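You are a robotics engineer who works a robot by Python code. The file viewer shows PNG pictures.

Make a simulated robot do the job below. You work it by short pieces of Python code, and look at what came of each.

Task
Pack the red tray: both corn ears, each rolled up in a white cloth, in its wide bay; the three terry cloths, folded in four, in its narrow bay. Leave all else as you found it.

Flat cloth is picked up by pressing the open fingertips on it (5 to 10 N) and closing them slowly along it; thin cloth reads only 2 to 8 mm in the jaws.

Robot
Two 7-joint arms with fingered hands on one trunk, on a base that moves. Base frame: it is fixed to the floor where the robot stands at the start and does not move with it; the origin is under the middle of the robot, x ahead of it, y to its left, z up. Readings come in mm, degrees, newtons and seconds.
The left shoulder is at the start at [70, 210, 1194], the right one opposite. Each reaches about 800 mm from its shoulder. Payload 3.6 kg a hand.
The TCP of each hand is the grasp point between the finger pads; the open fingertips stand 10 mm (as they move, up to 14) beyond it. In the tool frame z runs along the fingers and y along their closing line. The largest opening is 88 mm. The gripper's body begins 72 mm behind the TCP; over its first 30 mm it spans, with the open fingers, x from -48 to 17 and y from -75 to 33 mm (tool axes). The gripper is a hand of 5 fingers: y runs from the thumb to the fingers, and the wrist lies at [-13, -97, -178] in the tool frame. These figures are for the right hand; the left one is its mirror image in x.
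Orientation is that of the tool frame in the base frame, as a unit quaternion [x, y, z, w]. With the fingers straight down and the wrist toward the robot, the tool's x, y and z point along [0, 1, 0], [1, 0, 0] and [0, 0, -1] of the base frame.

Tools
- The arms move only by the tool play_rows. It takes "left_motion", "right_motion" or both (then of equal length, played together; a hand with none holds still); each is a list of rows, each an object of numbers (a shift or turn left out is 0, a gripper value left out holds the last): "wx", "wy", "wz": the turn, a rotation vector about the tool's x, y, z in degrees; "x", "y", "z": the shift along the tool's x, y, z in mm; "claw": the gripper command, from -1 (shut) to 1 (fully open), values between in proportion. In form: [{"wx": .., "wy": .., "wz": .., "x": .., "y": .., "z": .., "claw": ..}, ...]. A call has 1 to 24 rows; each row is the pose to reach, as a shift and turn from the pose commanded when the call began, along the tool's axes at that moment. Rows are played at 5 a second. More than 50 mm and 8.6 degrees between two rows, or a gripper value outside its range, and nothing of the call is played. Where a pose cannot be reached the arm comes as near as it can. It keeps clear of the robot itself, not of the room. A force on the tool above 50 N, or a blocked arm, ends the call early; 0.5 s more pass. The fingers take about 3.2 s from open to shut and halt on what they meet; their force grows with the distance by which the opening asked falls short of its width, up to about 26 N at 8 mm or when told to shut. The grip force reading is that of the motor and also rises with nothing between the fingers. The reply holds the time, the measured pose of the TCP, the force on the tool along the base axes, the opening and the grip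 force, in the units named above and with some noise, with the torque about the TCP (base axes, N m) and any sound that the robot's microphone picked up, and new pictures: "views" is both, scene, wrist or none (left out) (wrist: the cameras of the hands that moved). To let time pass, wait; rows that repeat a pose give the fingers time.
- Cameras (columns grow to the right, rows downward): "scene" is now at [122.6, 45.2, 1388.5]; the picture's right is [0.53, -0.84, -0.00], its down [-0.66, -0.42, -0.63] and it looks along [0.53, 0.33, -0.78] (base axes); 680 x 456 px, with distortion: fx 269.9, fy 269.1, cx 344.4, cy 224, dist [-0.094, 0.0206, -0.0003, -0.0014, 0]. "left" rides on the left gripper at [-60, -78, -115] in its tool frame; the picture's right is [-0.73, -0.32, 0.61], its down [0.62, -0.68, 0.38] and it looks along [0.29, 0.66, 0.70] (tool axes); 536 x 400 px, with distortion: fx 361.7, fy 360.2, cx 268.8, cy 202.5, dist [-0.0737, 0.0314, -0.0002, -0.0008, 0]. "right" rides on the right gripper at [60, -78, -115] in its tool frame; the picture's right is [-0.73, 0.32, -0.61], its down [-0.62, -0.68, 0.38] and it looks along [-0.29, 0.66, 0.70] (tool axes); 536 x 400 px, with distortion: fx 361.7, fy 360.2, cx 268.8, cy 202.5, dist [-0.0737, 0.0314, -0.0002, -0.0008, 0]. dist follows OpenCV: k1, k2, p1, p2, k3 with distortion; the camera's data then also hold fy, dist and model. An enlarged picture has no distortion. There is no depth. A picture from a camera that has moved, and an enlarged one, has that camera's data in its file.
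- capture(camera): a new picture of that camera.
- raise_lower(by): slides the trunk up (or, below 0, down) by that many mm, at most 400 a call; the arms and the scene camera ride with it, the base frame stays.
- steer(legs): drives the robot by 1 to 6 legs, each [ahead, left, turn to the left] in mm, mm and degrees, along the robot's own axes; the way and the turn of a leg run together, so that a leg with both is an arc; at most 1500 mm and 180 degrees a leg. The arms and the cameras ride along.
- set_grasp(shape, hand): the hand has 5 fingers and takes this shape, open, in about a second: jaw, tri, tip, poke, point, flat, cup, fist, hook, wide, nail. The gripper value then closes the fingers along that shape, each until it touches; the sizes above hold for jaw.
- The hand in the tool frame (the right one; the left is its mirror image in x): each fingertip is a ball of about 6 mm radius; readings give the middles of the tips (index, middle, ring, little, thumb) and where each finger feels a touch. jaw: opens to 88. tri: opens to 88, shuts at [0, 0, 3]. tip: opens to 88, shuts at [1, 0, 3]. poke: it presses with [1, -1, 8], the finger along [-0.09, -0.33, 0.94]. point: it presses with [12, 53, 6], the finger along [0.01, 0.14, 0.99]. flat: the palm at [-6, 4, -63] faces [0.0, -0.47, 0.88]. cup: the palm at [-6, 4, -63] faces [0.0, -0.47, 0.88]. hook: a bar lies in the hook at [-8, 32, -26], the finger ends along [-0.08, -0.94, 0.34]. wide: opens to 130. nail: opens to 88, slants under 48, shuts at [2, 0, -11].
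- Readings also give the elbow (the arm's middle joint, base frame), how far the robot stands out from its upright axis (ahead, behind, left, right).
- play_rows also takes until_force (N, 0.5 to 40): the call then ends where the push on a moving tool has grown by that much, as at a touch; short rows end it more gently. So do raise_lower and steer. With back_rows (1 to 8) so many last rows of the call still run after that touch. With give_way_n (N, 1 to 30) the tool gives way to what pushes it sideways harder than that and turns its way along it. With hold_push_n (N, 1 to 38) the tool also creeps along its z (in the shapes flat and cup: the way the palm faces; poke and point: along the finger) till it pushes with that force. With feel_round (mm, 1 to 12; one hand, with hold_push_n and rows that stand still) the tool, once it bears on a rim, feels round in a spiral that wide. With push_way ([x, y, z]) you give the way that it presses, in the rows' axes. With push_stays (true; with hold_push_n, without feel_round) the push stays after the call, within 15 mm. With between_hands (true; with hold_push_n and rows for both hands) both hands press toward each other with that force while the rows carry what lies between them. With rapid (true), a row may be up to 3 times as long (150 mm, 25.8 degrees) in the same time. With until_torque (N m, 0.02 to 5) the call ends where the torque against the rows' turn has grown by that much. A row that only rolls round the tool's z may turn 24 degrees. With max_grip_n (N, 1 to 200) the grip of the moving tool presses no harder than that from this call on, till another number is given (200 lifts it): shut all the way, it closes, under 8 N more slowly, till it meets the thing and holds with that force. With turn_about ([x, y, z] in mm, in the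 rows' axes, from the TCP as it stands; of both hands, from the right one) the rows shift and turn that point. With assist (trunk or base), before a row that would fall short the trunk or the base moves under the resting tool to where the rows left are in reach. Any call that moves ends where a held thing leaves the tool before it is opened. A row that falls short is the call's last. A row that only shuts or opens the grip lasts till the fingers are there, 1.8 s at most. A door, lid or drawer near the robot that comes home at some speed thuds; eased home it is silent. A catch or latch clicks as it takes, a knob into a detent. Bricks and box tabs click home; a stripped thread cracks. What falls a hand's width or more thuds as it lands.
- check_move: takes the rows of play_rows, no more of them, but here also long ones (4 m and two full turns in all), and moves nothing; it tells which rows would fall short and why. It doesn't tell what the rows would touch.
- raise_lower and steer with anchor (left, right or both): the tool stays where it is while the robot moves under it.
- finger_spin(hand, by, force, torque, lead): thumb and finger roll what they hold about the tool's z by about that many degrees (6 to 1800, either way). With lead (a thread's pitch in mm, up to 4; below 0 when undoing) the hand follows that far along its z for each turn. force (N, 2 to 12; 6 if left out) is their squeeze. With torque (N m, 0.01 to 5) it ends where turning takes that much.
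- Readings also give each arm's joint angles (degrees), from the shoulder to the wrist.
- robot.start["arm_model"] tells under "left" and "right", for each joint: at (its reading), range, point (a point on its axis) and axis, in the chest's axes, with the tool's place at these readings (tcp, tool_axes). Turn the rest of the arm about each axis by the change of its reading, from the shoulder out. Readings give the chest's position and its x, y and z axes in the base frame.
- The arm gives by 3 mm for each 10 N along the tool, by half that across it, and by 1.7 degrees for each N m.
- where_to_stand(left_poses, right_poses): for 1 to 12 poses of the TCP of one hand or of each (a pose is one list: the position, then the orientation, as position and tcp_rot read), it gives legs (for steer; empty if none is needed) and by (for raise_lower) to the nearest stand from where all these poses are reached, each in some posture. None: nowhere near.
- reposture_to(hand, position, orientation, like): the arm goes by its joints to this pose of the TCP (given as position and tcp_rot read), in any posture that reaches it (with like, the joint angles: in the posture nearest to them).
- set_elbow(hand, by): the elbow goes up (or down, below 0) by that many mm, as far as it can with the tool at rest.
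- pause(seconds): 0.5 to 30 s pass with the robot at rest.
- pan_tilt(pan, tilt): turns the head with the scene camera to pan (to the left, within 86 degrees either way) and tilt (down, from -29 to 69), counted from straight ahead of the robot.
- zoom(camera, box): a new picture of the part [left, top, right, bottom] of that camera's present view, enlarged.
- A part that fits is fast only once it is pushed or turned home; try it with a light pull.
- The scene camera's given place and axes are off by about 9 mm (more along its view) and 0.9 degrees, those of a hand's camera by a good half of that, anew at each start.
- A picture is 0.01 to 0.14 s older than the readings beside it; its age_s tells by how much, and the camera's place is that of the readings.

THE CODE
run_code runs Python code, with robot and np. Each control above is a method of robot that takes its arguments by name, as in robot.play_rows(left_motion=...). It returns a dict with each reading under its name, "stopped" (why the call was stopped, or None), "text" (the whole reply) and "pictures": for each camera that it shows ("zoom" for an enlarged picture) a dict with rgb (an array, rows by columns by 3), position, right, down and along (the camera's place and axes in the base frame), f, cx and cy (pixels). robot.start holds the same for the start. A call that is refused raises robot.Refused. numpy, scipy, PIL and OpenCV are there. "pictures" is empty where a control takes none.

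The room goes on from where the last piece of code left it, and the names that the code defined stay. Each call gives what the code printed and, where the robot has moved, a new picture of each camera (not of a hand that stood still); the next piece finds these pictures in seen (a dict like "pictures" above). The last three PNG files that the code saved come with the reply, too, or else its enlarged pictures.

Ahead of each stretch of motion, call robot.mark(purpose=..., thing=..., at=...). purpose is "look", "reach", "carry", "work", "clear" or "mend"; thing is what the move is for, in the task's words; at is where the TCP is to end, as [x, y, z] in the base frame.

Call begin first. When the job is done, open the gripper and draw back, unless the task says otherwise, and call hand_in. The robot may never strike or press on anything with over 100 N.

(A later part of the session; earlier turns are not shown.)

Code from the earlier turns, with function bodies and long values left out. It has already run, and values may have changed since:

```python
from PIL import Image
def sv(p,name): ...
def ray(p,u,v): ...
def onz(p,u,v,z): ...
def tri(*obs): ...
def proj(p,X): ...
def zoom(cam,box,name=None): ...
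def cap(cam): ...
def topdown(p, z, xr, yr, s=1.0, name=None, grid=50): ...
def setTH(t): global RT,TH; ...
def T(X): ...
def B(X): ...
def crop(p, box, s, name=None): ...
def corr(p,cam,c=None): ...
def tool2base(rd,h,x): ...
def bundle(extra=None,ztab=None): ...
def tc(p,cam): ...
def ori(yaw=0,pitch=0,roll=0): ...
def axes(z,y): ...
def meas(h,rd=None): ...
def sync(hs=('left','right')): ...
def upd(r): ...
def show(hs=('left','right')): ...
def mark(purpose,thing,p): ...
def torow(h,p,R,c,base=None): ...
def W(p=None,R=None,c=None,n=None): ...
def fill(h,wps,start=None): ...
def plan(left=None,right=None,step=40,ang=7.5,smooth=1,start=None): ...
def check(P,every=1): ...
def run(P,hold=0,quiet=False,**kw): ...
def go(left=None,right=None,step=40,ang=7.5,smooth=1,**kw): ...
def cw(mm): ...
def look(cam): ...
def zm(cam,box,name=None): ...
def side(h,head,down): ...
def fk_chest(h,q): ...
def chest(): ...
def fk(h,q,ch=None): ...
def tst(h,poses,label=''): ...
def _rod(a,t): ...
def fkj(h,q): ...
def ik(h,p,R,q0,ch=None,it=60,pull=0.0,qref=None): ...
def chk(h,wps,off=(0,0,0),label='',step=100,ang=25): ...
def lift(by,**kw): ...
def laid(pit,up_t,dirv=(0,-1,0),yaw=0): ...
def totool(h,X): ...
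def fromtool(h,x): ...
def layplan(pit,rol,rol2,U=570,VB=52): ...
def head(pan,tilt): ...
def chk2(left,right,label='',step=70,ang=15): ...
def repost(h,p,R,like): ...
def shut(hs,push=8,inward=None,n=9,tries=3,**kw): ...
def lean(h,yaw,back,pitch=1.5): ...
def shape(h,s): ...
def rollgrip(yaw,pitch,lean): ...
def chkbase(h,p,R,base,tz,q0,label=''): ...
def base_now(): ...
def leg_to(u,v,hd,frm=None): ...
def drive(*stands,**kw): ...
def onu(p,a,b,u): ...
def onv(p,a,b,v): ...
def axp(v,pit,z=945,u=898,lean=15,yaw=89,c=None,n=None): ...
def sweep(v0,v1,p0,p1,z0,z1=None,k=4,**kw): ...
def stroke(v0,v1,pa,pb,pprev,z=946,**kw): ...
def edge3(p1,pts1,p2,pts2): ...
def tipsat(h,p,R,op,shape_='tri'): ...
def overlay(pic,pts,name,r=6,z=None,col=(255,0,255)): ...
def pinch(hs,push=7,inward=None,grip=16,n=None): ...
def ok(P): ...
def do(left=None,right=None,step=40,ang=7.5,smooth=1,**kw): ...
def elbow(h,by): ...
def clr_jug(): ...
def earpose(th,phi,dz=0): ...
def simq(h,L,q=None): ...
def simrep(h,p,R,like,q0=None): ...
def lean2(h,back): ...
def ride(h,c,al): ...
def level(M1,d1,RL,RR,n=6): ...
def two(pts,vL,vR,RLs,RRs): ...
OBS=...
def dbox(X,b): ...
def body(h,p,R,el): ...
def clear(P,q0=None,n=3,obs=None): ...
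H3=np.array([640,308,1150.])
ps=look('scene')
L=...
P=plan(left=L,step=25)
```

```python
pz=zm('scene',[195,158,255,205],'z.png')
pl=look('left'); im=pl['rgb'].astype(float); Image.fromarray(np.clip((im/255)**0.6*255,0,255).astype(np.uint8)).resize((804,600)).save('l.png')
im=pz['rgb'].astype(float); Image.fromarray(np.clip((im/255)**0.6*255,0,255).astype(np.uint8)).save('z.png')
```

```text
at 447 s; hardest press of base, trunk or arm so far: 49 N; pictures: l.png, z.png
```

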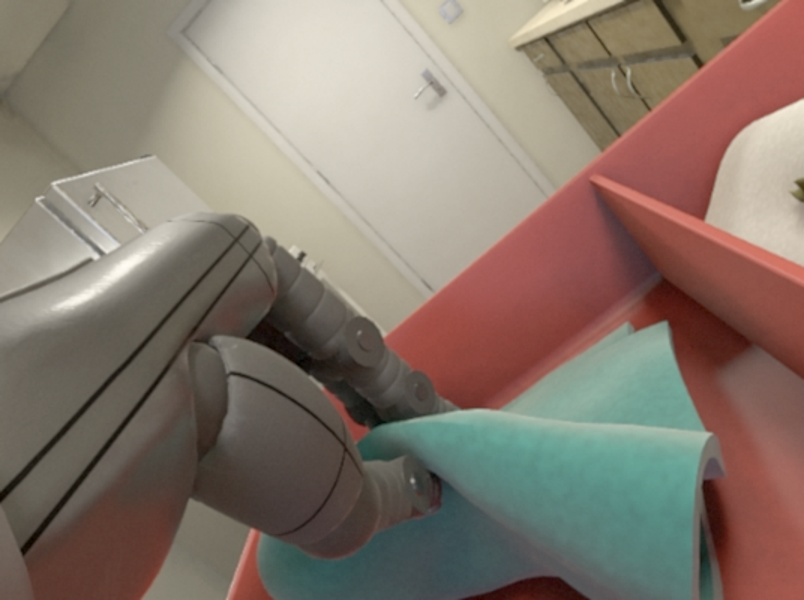

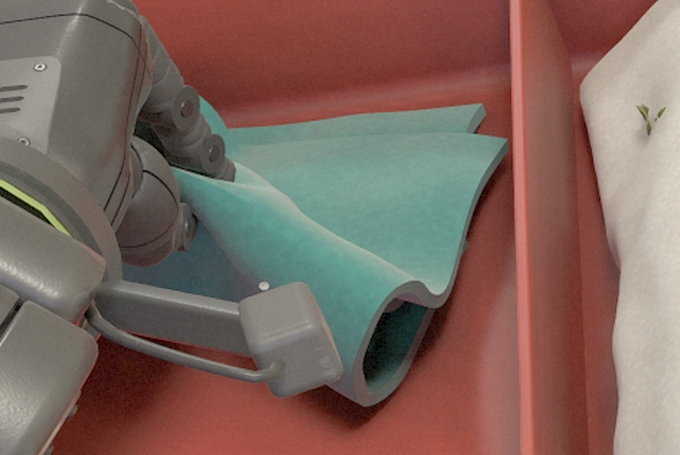

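```python
L=[W([940,256,962],ori(0,28),n=3),W([920,257,940],ori(0,25),n=3)]
P=plan(left=L,step=25); print(ok(P),len(P['left'])); clear(P)
assert ok(P)
r=run(P,hold=1)
def gam(p,name,g=0.6,s=1):
    im=np.clip((p['rgb']/255.)**g*255,0,255).astype(np.uint8); I=Image.fromarray(im)
    if s!=1: I=I.resize((int(I.width*s),int(I.height*s)),Image.BICUBIC)
    I.save(name)
pz=zm('scene',[190,160,260,220]); gam(pz,'z.png')
pl=look('left'); gam(pl,'l.png',s=1.4)
```

```text
True 6
left [(('cam', 'trayF'), 13), (('heel', 'trayF'), 14), (('cam', 'div'), 22)]
left joints allow a turn about the tool's z of: [30.0, -110.0] / hardest press of base, trunk or arm so far: 49 N / stops so far: 1
left: p=[920.6 256.7 941.1] z=[0.43, -0.0, -0.9] y=[0.9, 0.0, 0.43] F=[ 2.1 -2.1  4. ] w=0.0 gf=17.7 q=[26.2, 34.3, -30.8, 70.9, 0.8, -28.0, 47.3] elbow=[ 480.4  351.4 1121. ]
t 448.9 stopped None trunk z 1344.4
at 449 s; hardest press of base, trunk or arm so far: 49 N; pictures: scene, left, z.png, l.png
```

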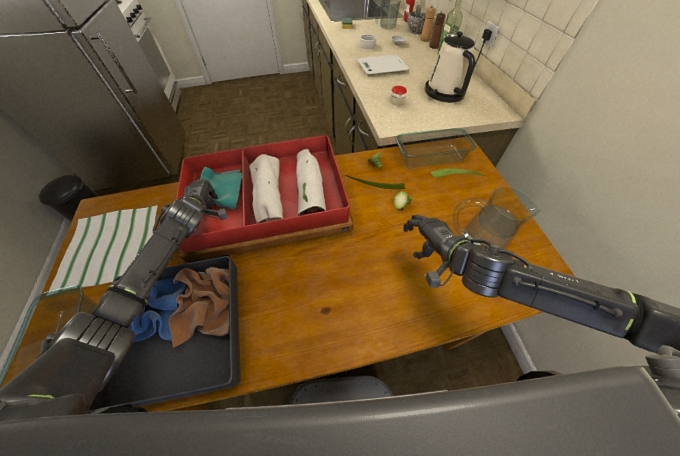

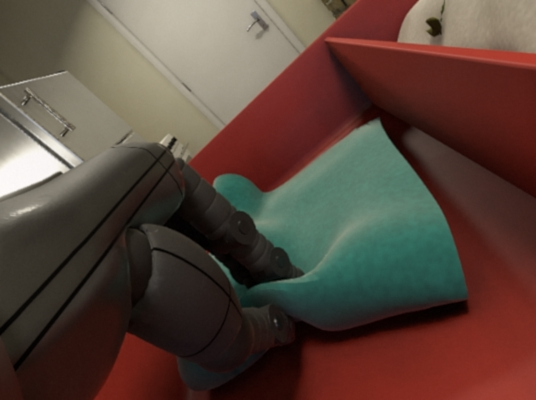

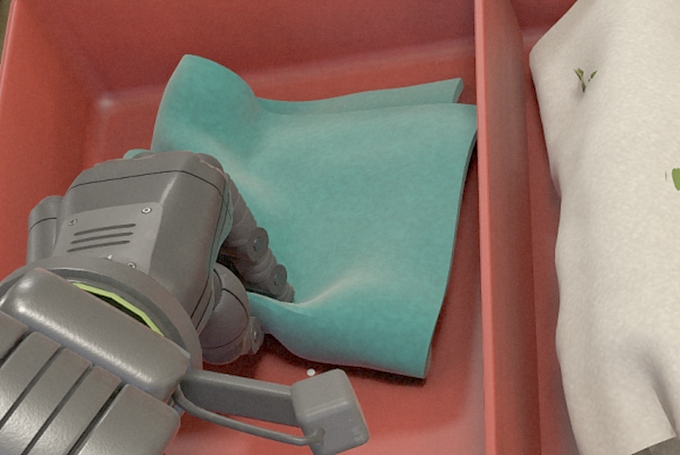

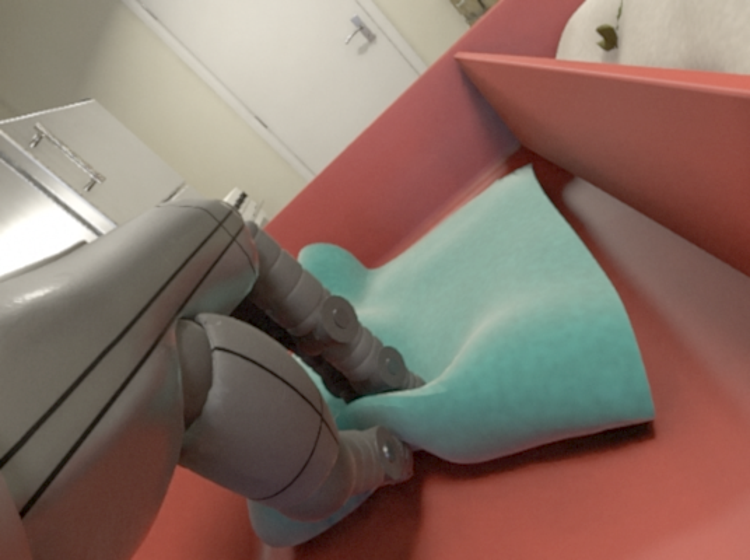

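```python
L=[W([912,257,948],ori(0,21),cw(26),n=5),W([900,257,975],ori(0,18),cw(34),n=3),W([850,262,1075],ori(0,18),cw(40),n=4)]
P=plan(left=L,step=30); print(ok(P),len(P['left'])); clear(P)
assert ok(P)
mark('clear','green terry cloth',[850,262,1075])
r=run(P,hold=0)
pz=zm('scene',[175,150,265,225]); gam(pz,'z.png')
pl=look('left'); gam(pl,'l.png',s=1.4)
```

```text
True 12
left [(('cam', 'trayF'), 16), (('heel', 'trayF'), 17), (('cam', 'div'), 25)]
left joints allow a turn about the tool's z of: [160.0, -30.0] / hardest press of base, trunk or arm so far: 49 N / stops so far: 1
left: p=[ 850.7  261.5 1074.3] z=[0.3, -0.0, -0.95] y=[0.95, 0.0, 0.3] F=[ 0.5 -1.4  0.1] w=39.2 gf=0.0 q=[25.7, 54.1, -29.6, 106.1, 22.2, -57.5, 46.9] elbow=[ 458.7  434.2 1182. ]
t 452.0 stopped None trunk z 1343.9
at 452 s; hardest press of base, trunk or arm so far: 49 N; pictures: scene, left, z.png, l.png
```

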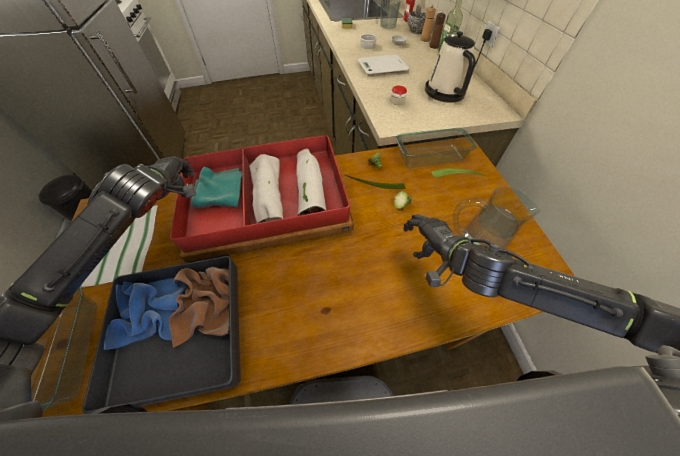

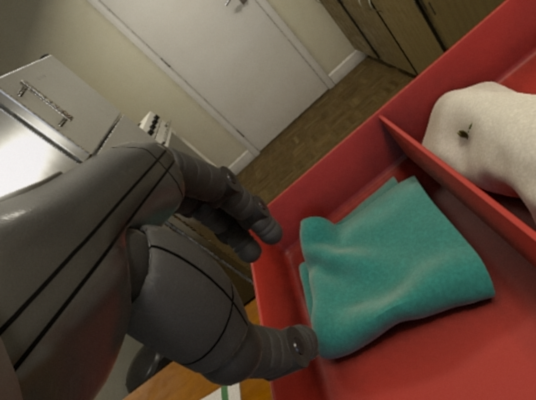

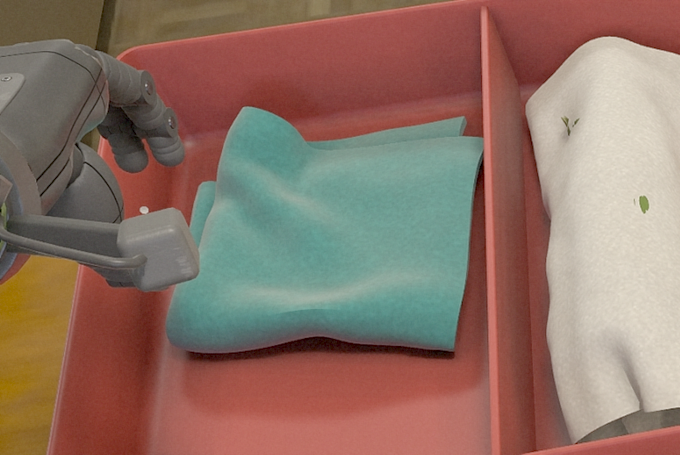

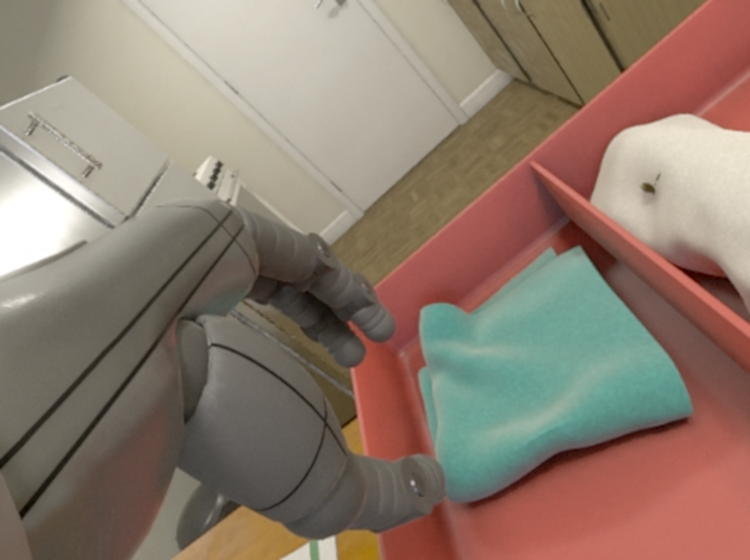

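```python
pz=zm('scene',[183,160,253,215]); gam(pz,'z.png')
plz=zm('left',[280,160,510,370]); gam(plz,'l.png')
im=topdown(pz,925,(860,1090),(150,360),3.2,None,grid=25); Image.fromarray(np.clip((im/255.)**0.6*255,0,255).astype(np.uint8)).save('t.png')
```

```text
at 452 s; hardest press of base, trunk or arm so far: 49 N; pictures: z.png, l.png, t.png
```

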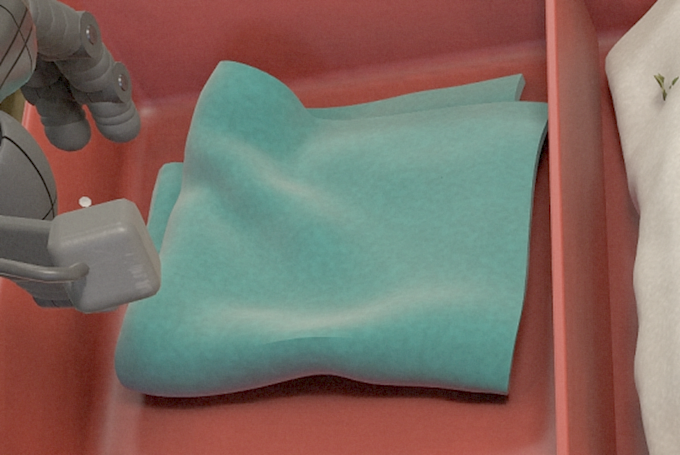

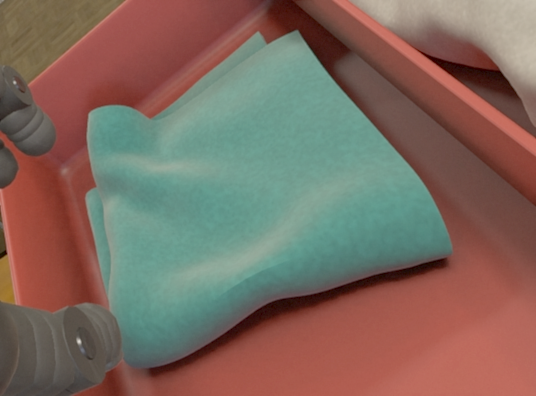

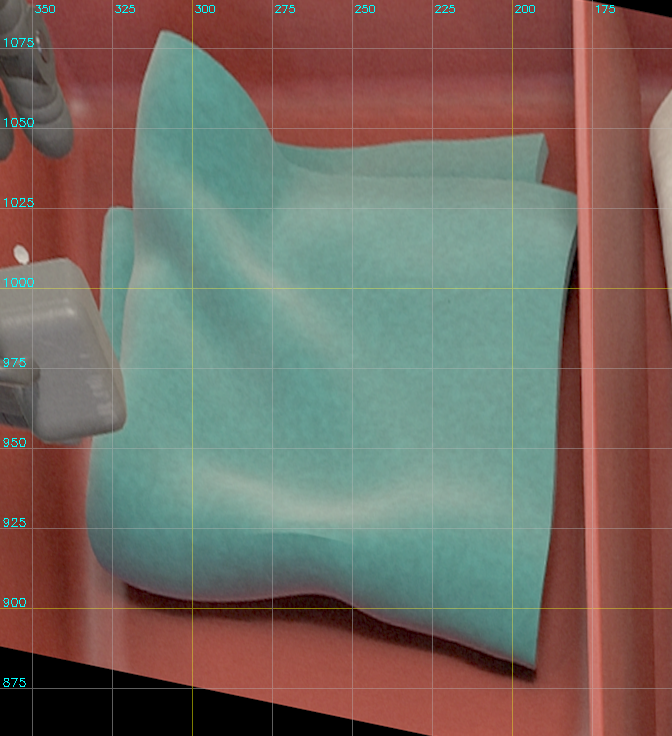

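```python
for nm,a,b in [('top FL',(222,62),(90,112)),('low FL',(163,165),(88,191)),('top FR',(549,103),(298,32)),('2nd FR',(522,75),(260,33)),('fold R',(509,390),(452,252)),('notch',(305,108),(153,117))]:
    print(nm,tri((pz,*a),(plz,*b)))
```

```text
top FL (array([1033.5,  288.9,  963.8]), [0.6, 0.6])
low FL (array([986.6, 307.1, 959.2]), [0.2, 0.2])
top FR (array([1024.5,  177.9,  927.9]), [0.7, 0.7])
2nd FR (array([1055.7,  192.3,  917.4]), [0.1, 0.1])
fold R (array([883.8, 192.7, 923.5]), [0.3, 0.3])
notch (array([1022.2,  264.3,  944.2]), [0.9, 0.9])
at 452 s; hardest press of base, trunk or arm so far: 49 N; pictures: none, as the robot has not moved
```

```python
def movecam(pic,h,p1,R1):
    p0,R0=meas(h); D=R1*R0.inv(); q=dict(pic)
    q['position']=np.array(p1)+D.apply(np.array(pic['position'])-p0)
    for k in('right','down','along'): q[k]=D.apply(np.array(pic[k]))
    return q
plo=movecam(pl,'left',[920.6,256.7,941.1],ori(0,25))
print(tri((pz,222,62),(plo,214,180)),tri((pz,305,108),(plo,263,192)),tri((pz,549,103),(plo,379,119)))
```

```text
(array([1030. ,  284.2,  966.7]), [2.6, 2.6]) (array([1033.9,  267. ,  935.2]), [2.2, 2.2]) (array([1024. ,  175.5,  926.3]), [3.3, 3.3])
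at 452 s; hardest press of base, trunk or arm so far: 49 N; pictures: none, as the robot has not moved
```

```python
Rs=ori(0,26,8)
L=[W([975,255,1000],ori(0,26,4),cw(14)),W([1003,256,950],Rs,cw(14),n=4),W([1014,288,947],n=4),W([1020,312,943],n=4),W([1020,312,940],n=2),W([1005,300,990],n=3),W([850,290,1090],ori(0,18),cw(40))]
P=plan(left=L,step=30); print(ok(P),len(P['left'])); clear(P,n=5)
```

```text
CHECK 29 ['left hand would fall short: row 13, 14, 15, 16, 17 (row 13: the arm is stretched; short by 13.0 mm and 0.0 degrees; another posture of the arm reaches the last pose; with assist the robot looks for a place from which the rows are in reach)']
False 29
left [(('knuck', 'trayL'), 6), (('palm', 'trayL'), 7), (('cam', 'div'), 16), (('heel', 'trayL'), 22), (('cam', 'rolls'), 29)]
at 452 s; hardest press of base, trunk or arm so far: 49 N; pictures: scene
```

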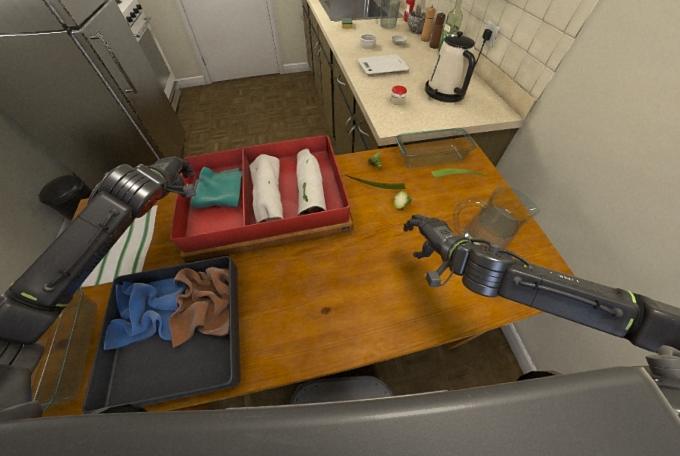

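```python
Rs=ori(8,32,10)
L=[W([975,255,1000],ori(4,30,4),cw(14)),W([1000,258,949],Rs,cw(14),n=4),W([1010,285,946],n=3),W([1014,308,942],n=3),W([1014,308,939],n=2),W([1000,298,990],n=3),W([850,290,1090],ori(0,18),cw(40))]
P=plan(left=L,step=30); print(ok(P),len(P['left'])); clear(P,n=5); print([q[3] for q,e,el in simq('left',P['left'])])
```

```text
CHECK 26 ['left hand would fall short: row 14, 15 (row 14: the arm is stretched; short by 6.0 mm and 0.0 degrees; another posture of the arm reaches the last pose; with assist the robot looks for a place from which the rows are in reach)']
False 26
left [(('cam', 'div'), -5), (('cam', 'rolls'), 3), (('knuck', 'trayL'), 8), (('palm', 'trayL'), 14), (('heel', 'trayL'), 30)]
[np.float64(99.46553104163851), np.float64(92.20252887633748), np.float64(84.03114773077651), np.float64(74.81012960759621), np.float64(65.9041497131505), np.float64(59.13028275695876), np.float64(53.126253109538126), np.float64(45.92679751864335), np.float64(38.6656800769396), np.float64(33.61279317082431), np.float64(29.730617176607424), np.float64(25.27088830652328), np.float64(20.298226518780798), np.float64(11.13420746457572), np.float64(8.956640543663099), np.float64(9.60900810961969), np.float64(11.130890519396452), np.float64(2.0), np.float64(2.0), np.float64(2.0), np.float64(2.0), np.float64(2.0), np.float64(2.0), np.float64(2.0), np.float64(2.0), np.float64(2.0)]
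at 452 s; hardest press of base, trunk or arm so far: 49 N; pictures: scene
```

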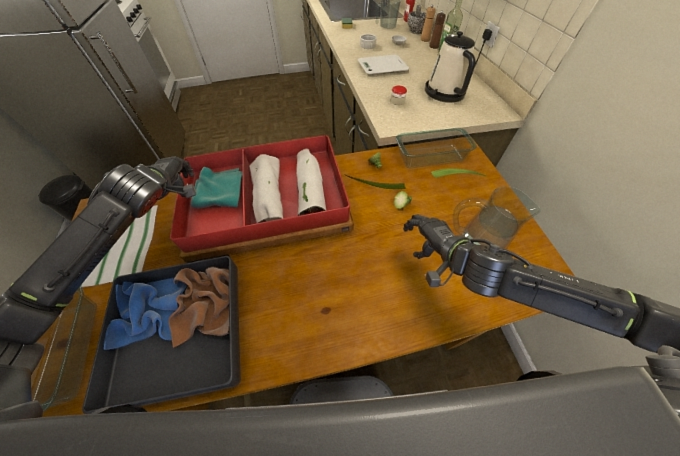

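```python
pb1=zm('scene',[95,255,245,365]); gam(pb1,'z.png',0.7)
```

```text
at 452 s; hardest press of base, trunk or arm so far: 49 N; pictures: z.png
```

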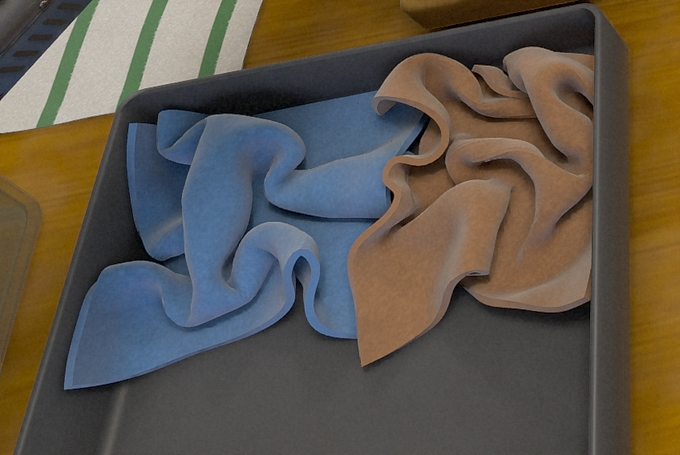

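```python
mark('reach','brown terry cloth',[545,335,885])
r=drive((86,-11,0))
show()
pb2=zm('scene',[150,215,260,300]); gam(pb2,'z.png',0.7)
pl=look('left'); gam(pl,'l.png',0.7)
```

```text
base [ 82.7 -12.7  -0.2] None
['hardest press of base, trunk or arm so far: 49 N', 'stops so far: 1']
left: p=[ 671.6  321.4 1073.7] z=[0.3, 0.04, -0.95] y=[0.94, 0.13, 0.3] F=[ 0.3 -1.5  0.6] w=39.2 gf=0.1 q=[25.8, 54.1, -29.6, 106.1, 22.3, -57.4, 46.9] elbow=[ 259.2  440.8 1182. ]
right: p=[ 519.5 -197.1 1000.7] z=[0.3, 0.23, -0.92] y=[0.92, 0.16, 0.34] F=[ 1.3 -0.9 -0.2] w=47.8 gf=0.1 q=[14.7, 66.3, -53.8, 128.5, -5.3, -40.2, 79.1] elbow=[ 205.3 -490.7 1208. ]
t 454.2 stopped None trunk z 1343.8
at 454 s; hardest press of base, trunk or arm so far: 49 N; pictures: scene, right, left, z.png, l.png
```

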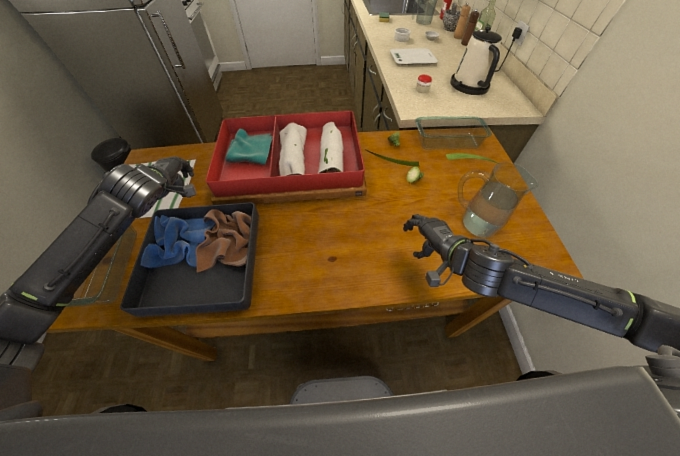

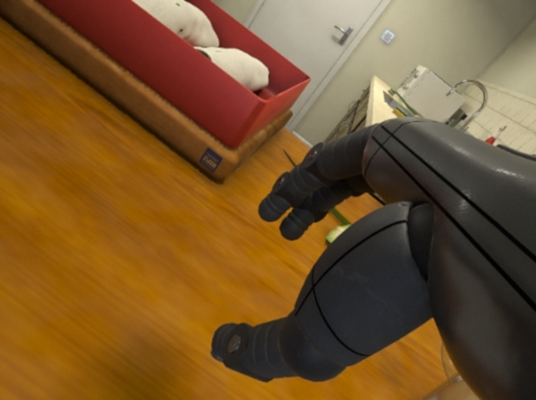

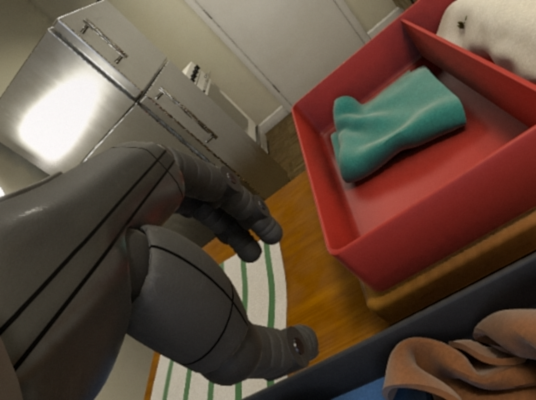

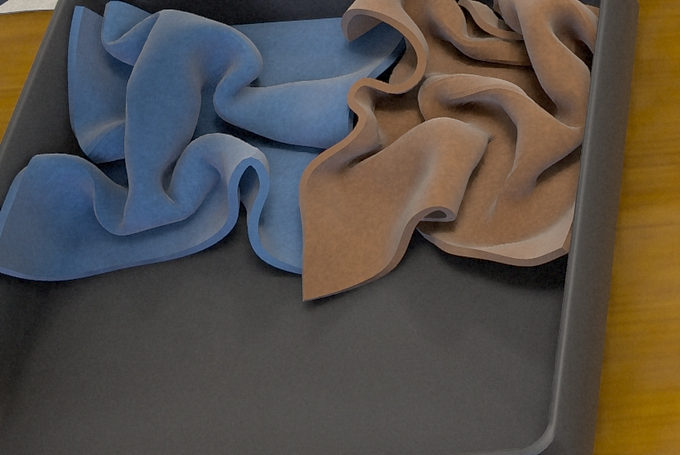

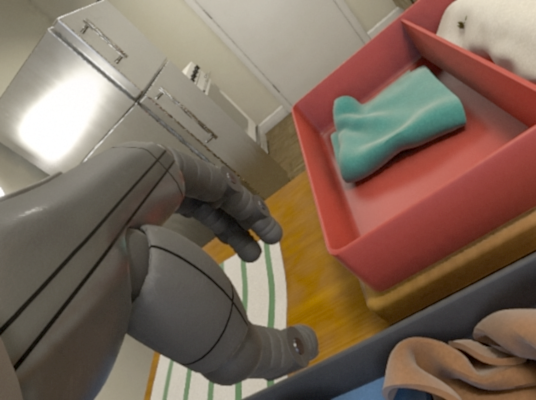

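```python
print('corner',tri((pb1,362,366),(pb2,304,300)))
print('left edge top',tri((pb1,349,262),(pb2,301,185)))
print('loop',tri((pb1,478,274),(pb2,436,212)))
print('blue NL',tri((pb1,65,389),(pb2,-3,272)))
print('blue FL',tri((pb1,130,124),(pb2,76,7)))
print('brown corner 2',tri((pb1,376,113),(pb2,349,39)))
for z in (876,885,895): print(z,[onz(pb2,*a,z).round(0).tolist() for a in [(304,300),(340,292),(380,275),(400,248)]],[onz(pb2,*a,z).round(0).tolist() for a in [(303,260),(302,220),(301,185)]])
print(onz(pb2,555,440,928),onz(pb1,592,8,928))
```

```text
corner (array([527.8, 351. , 887.7]), [0.2, 0.2])
left edge top (array([585.5, 358.8, 904.5]), [0.2, 0.2])
loop (array([559.7, 280. , 912.3]), [2.0, 2.0])
blue NL (array([541.6, 492.9, 914.5]), [2.2, 2.2])
blue FL (array([695.1, 496.6, 925.4]), [0.1, 0.1])
brown corner 2 (array([689.5, 365. , 889.6]), [1.1, 1.1])
876 [[534.0, 358.0, 876.0], [537.0, 340.0, 876.0], [545.0, 322.0, 876.0], [560.0, 315.0, 876.0]] [[557.0, 364.0, 876.0], [581.0, 370.0, 876.0], [602.0, 376.0, 876.0]]
885 [[529.0, 353.0, 885.0], [532.0, 336.0, 885.0], [540.0, 317.0, 885.0], [555.0, 310.0, 885.0]] [[552.0, 359.0, 885.0], [576.0, 365.0, 885.0], [597.0, 371.0, 885.0]]
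895 [[524.0, 347.0, 895.0], [527.0, 330.0, 895.0], [535.0, 312.0, 895.0], [550.0, 305.0, 895.0]] [[547.0, 353.0, 895.0], [570.0, 359.0, 895.0], [591.0, 365.0, 895.0]]
[431.1 200.  928. ] [718.4 212.3 928. ]
at 454 s; hardest press of base, trunk or arm so far: 49 N; pictures: none, as the robot has not moved
```

```python
Hh=np.array([505,300,965.])
P=plan(left=[W([560,308,1020],ori(2,16),cw(34)),W(Hh,ori(0,15),cw(34))],step=35); print(ok(P)); clear(P)
assert ok(P); r=run(P,hold=1)
pl=look('left'); gam(pl,'l.png',0.7,1.5)
pb3=zm('scene',[185,225,265,285]); gam(pb3,'z.png',0.7)
```

```text
True
left [(('knuck', 'bin'), 76), (('palm', 'bin'), 77), (('heel', 'bin'), 102)]
left joints allow a turn about the tool's z of: [30.0, -70.0] / hardest press of base, trunk or arm so far: 49 N / stops so far: 1
left: p=[504.3 299.8 965.5] z=[0.26, 0.0, -0.97] y=[0.97, -0.0, 0.26] F=[ 0.6 -1.4  0.8] w=34.6 gf=0.0 q=[-16.6, 66.1, -21.2, 124.1, -2.5, -42.7, 69.5] elbow=[ 141.8  477.5 1209. ]
t 456.0 stopped None trunk z 1344.9
at 456 s; hardest press of base, trunk or arm so far: 49 N; pictures: scene, left, l.png, z.png
```

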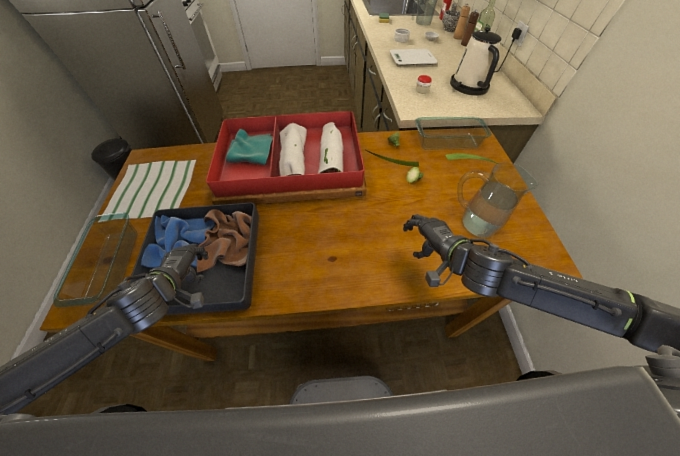

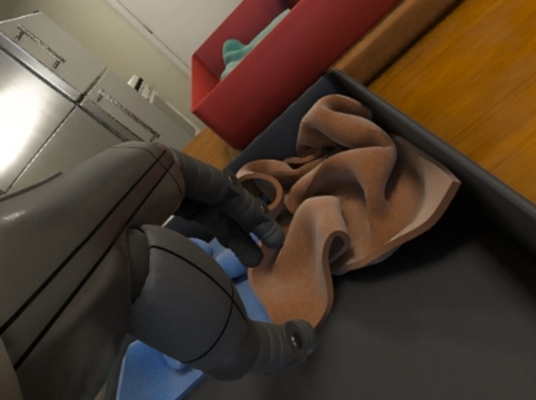

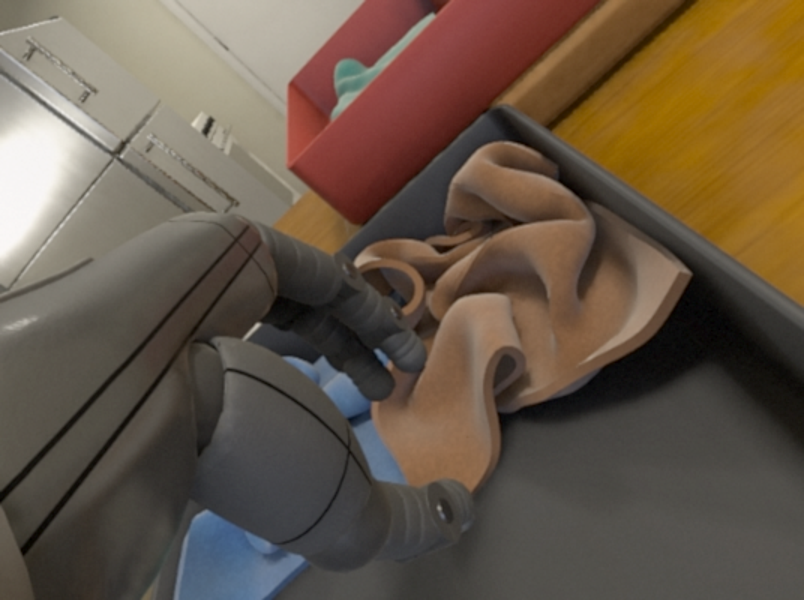

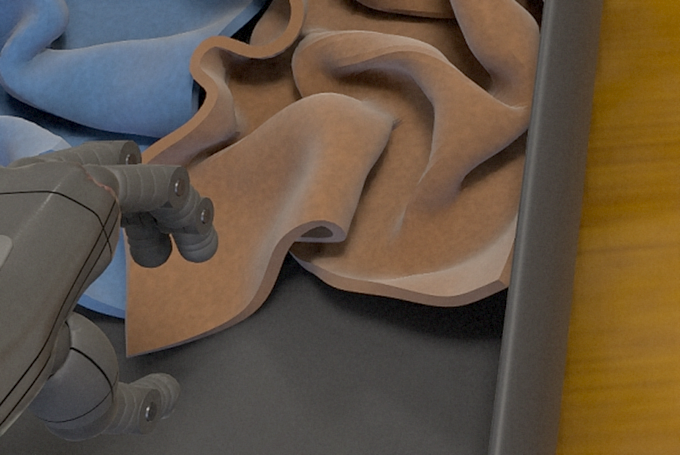

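```python
plz=zm('left',[320,110,500,290]); gam(plz,'l.png',0.7)
s=1/1.5
e=edge3(pb3,[(503,285),(460,300),(430,298),(400,293),(340,283),(305,266)],pl,[(690*s,275*s),(668*s,308*s),(645*s,338*s),(590*s,372*s),(545*s,392*s),(510*s,408*s)]); print(e)
for v in (212,216,220): print(v,onv(pl,690*s,273*s,v),onv(pl,640*s,235*s,v),onv(pl,595*s,205*s,v))
print(tri((pb3,400,232),(pl,568*s,335*s)))
print('rim',onz(pb3,510,290,928),onz(pb3,548,290,928))
```

```text
[(array([530.4, 212.1, 917.3]), 0.0), (array([529.9, 229.3, 909.1]), 0.0), (array([535.6, 243.1, 900.8]), 0.1), (array([540.6, 255.7, 896.4]), 0.1), (array([546.5, 278. , 895.9]), 0.1), (array([560. , 296.9, 885.3]), 0.1)]
212 [524.7 212.  924.6] [563.1 212.  915.8] [624.6 212.  894.7]
216 [503.1 216.  948.2] [534.9 216.  940.8] [585.9 216.  923.3]
220 [481.4 220.  971.7] [506.8 220.  965.8] [547.2 220.  951.9]
(array([564.5, 258.9, 896.7]), [0.9, 0.9])
rim [522.8 205.6 928. ] [521.9 192.8 928. ]
at 456 s; hardest press of base, trunk or arm so far: 49 N; pictures: l.png
```

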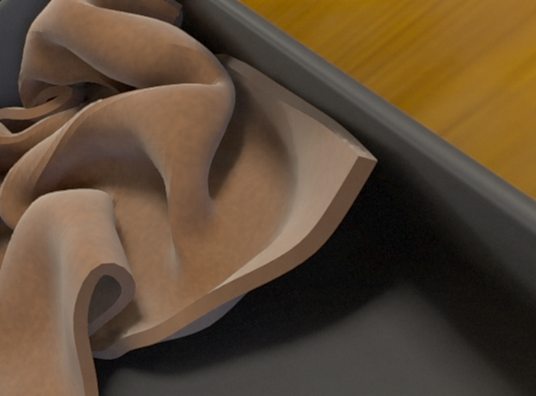

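```python
G=np.array([543,231,901.]); Rb=ori(0,24,-8)
P=plan(left=[W(G+[-26,8,40],Rb,cw(30)),W(G+[-16,2,16],n=2),W(G,n=3)],step=30); print(ok(P)); clear(P,obs={'near':((420,431),(195,505),(860,928)),'right':((420,720),(193,207),(860,928)),'table':OBS['table']},n=5)
assert ok(P); mark('reach','brown terry cloth',G); r=run(P,hold=1,until_force=6)
pl=look('left'); gam(pl,'l.png',0.7,1.5)
pb3=zm('scene',[205,225,285,285]); gam(pb3,'z.png',0.7)
```

```text
True
left [(('heel', 'near'), 19), (('palm', 'right'), 27), (('palm', 'near'), 30), (('cam', 'right'), 33), (('cam', 'near'), 33)]
left joints allow a turn about the tool's z of: [300.0, -90.0] / hardest press of base, trunk or arm so far: 49 N / stops so far: 1
left: p=[542.  230.5 902. ] z=[0.41, -0.14, -0.9] y=[0.91, 0.0, 0.41] F=[-0.  -1.6  1.2] w=30.8 gf=0.0 q=[-10.9, 42.7, -25.6, 107.5, -19.3, -27.4, 68.7] elbow=[ 134.9  400.5 1110. ]
t 461.0 stopped None trunk z 1344.9
at 461 s; hardest press of base, trunk or arm so far: 49 N; pictures: scene, left, l.png, z.png
```

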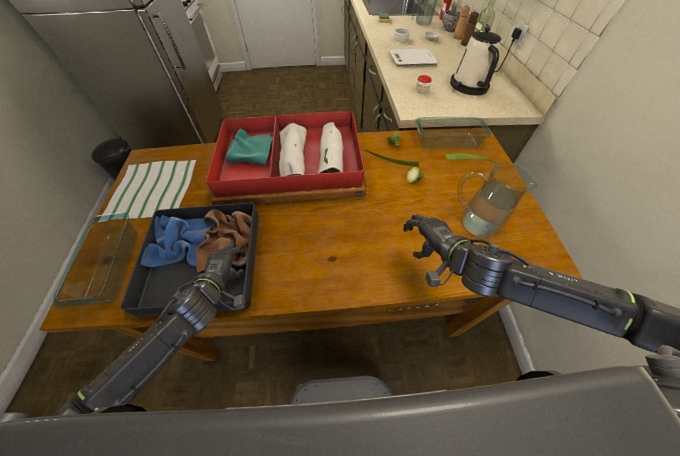

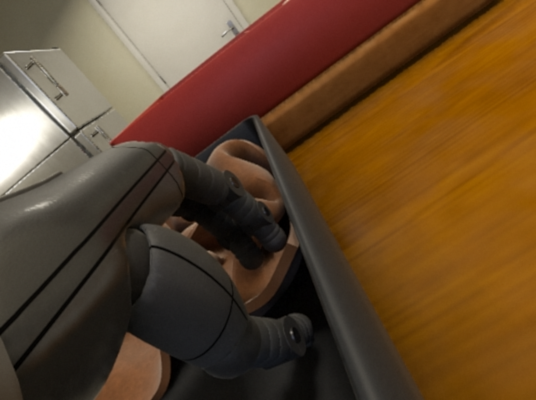

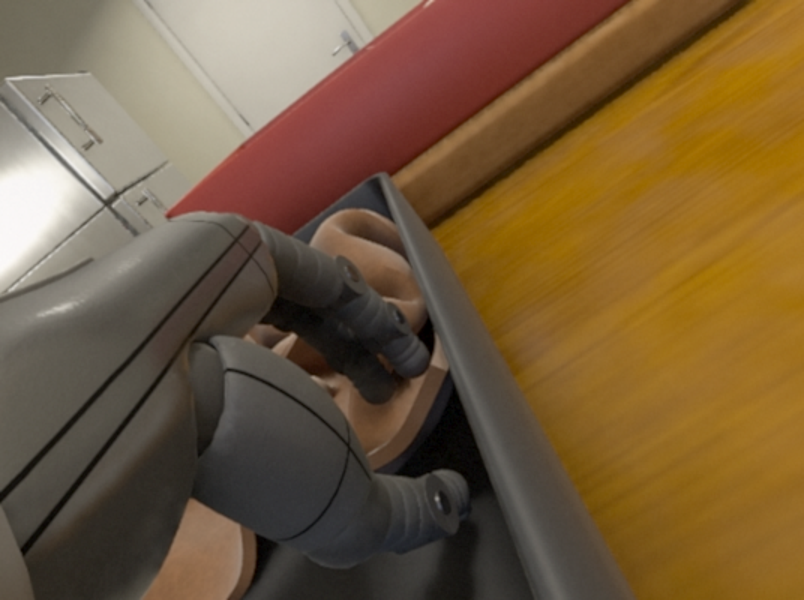

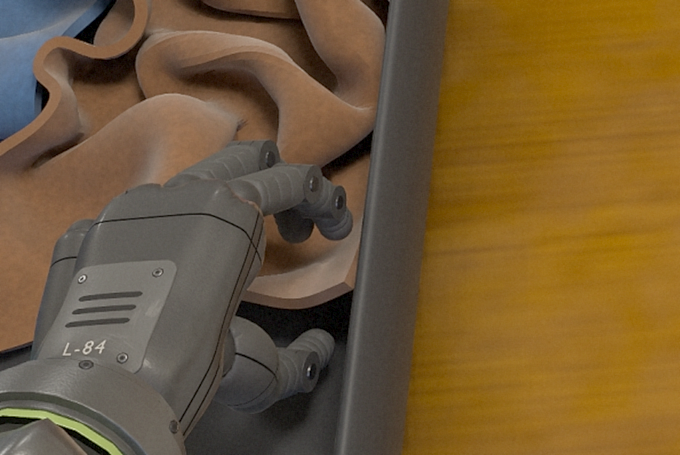

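```python
plz2=zm('left',[230,215,350,345]); gam(plz2,'l.png',0.45)
gam(plz,'l0.png',0.4)
```

```text
at 461 s; hardest press of base, trunk or arm so far: 49 N; pictures: l.png, l0.png
```

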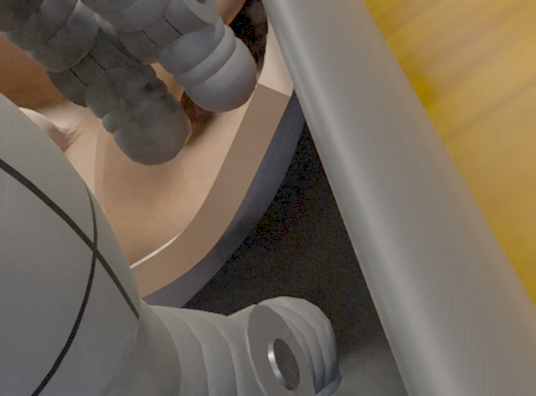

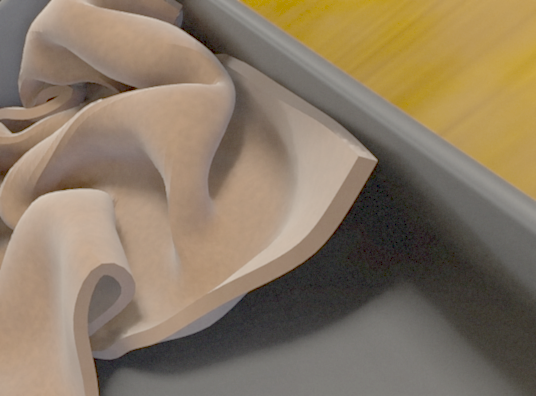

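```python
r=shut(['left'],0,n=7,max_grip_n=16)
H1=np.array([580,255,1120.])
mark('carry','brown terry cloth',H1)
P=plan(left=[W([546,236,950],n=3),W(H1,ori(-5,32))],step=28); assert ok(P); r=run(P)
pl=look('left'); gam(pl,'l.png',0.7)
pz=zm('scene',[120,160,280,310]); gam(pz,'z.png',0.7)
```

```text
shut: None [('left', 0.0, 16.2)]
left: p=[541.9 230.6 902. ] z=[0.41, -0.14, -0.9] y=[0.91, 0.0, 0.41] F=[-0.3 -2.   1.3] w=0.0 gf=16.2 q=[-10.9, 42.8, -25.7, 107.5, -19.3, -27.4, 68.7] elbow=[ 134.9  400.5 1110. ]
t 464.6 stopped None trunk z 1344.9
left joints allow a turn about the tool's z of: [30.0, -40.0] / hardest press of base, trunk or arm so far: 49 N / stops so far: 1
left: p=[ 578.8  255.4 1120.9] z=[0.53, -0.04, -0.85] y=[0.85, -0.07, 0.53] F=[ 0.8 -2.5  0.4] w=0.0 gf=15.9 q=[2.0, 66.8, -19.8, 133.6, 4.1, -48.5, 64.0] elbow=[ 185.7  478.8 1214. ]
t 467.5 stopped None trunk z 1343.2
at 468 s; hardest press of base, trunk or arm so far: 49 N; pictures: scene, left, l.png, z.png
```

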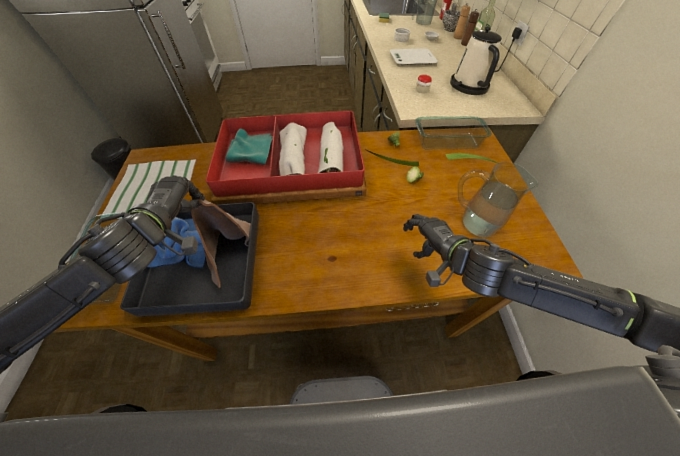

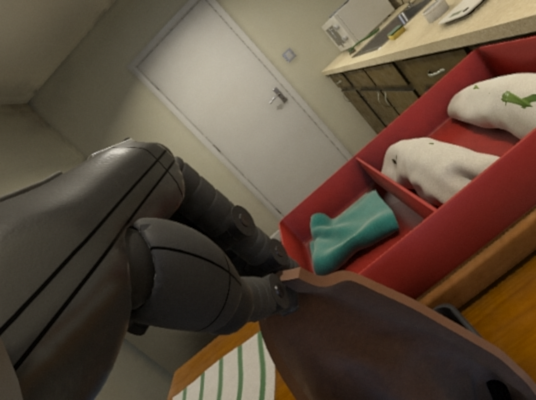

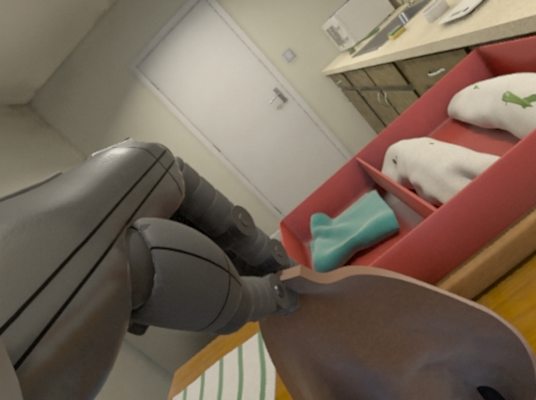

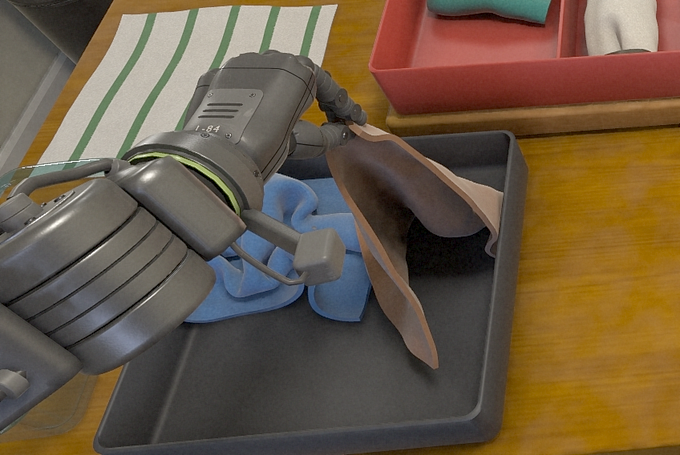

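```python
H2=np.array([625,60,1262.])
L=[W([605,250,1280],ori(-8,48)),W([618,160,1300],ori(-14,50)),W(H2+[0,15,8],ori(-18,50)),W(H2,ori(-18,50),n=3)]
P=plan(left=L,step=24); assert ok(P)
mark('carry','brown terry cloth',H2)
r=run(P,hold=3)
robot.pause(seconds=2.0)
pz=zm('scene',[240,105,370,265]); gam(pz,'z.png',0.75)
pr=look('right'); gam(pr,'r.png',0.75)
```

```text
left_mean force: [1.36, -2.78, 1.52] / right_mean force: [1.79, -0.45, -1.17] / left joints allow a turn about the tool's z of: [310.0, -40.0] / hardest press of base, trunk or arm so far: 49 N / stops so far: 1
left: p=[ 623.8   59.2 1262.9] z=[0.73, -0.24, -0.64] y=[0.61, -0.2, 0.77] F=[ 0.5 -2.8  1.3] w=0.0 gf=16.1 q=[38.4, 35.1, -41.3, 132.6, -0.5, -62.3, 48.8] elbow=[ 332.6  361.2 1152. ]
t 474.1 stopped None trunk z 1343.7
at 477 s; hardest press of base, trunk or arm so far: 49 N; pictures: scene, left, z.png, r.png
```

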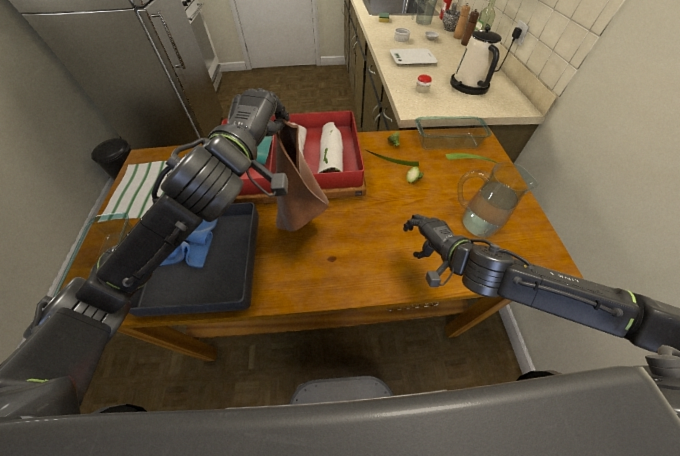

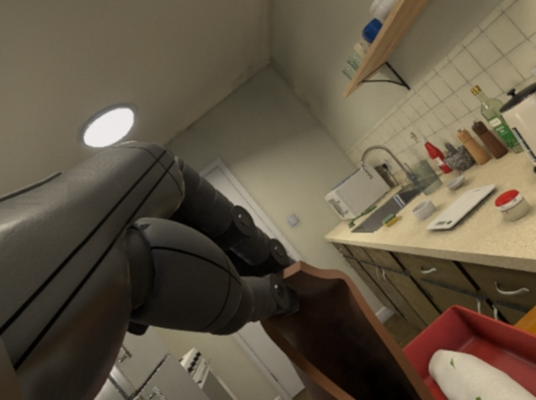

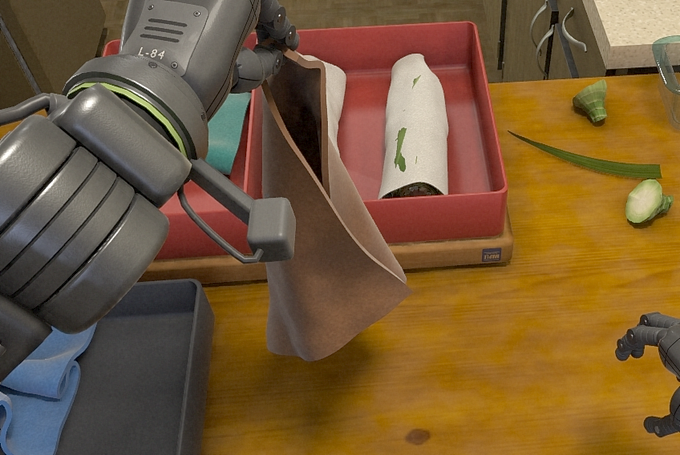

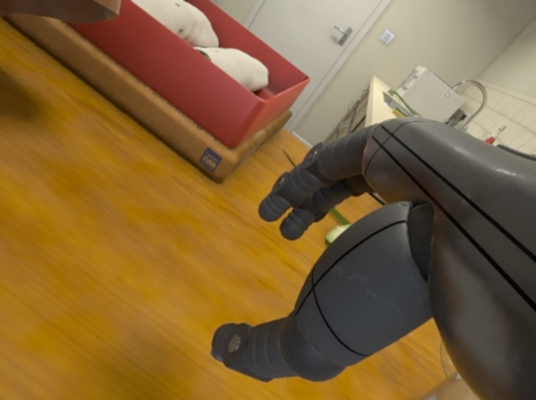

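```python
pz=zm('scene',[265,110,345,240]); gam(pz,'z.png',0.7)
pzb=zm('scene',[280,170,345,235]); gam(pzb,'z2.png',0.7)
for z in (1040,1020,1000,980): X=onz(tc(seen['scene'],'scene'),329,205,z); print(X.round(0),np.linalg.norm(X-meas('left')[0]).round())
pl=look('left'); gam(pl,'l.png',0.6)
```

```text
[ 606.  -10. 1040.] 234.0
[ 622.  -10. 1020.] 253.0
[ 638.  -10. 1000.] 272.0
[654. -10. 980.] 293.0
at 478 s; hardest press of base, trunk or arm so far: 49 N; pictures: z.png, z2.png, l.png
```

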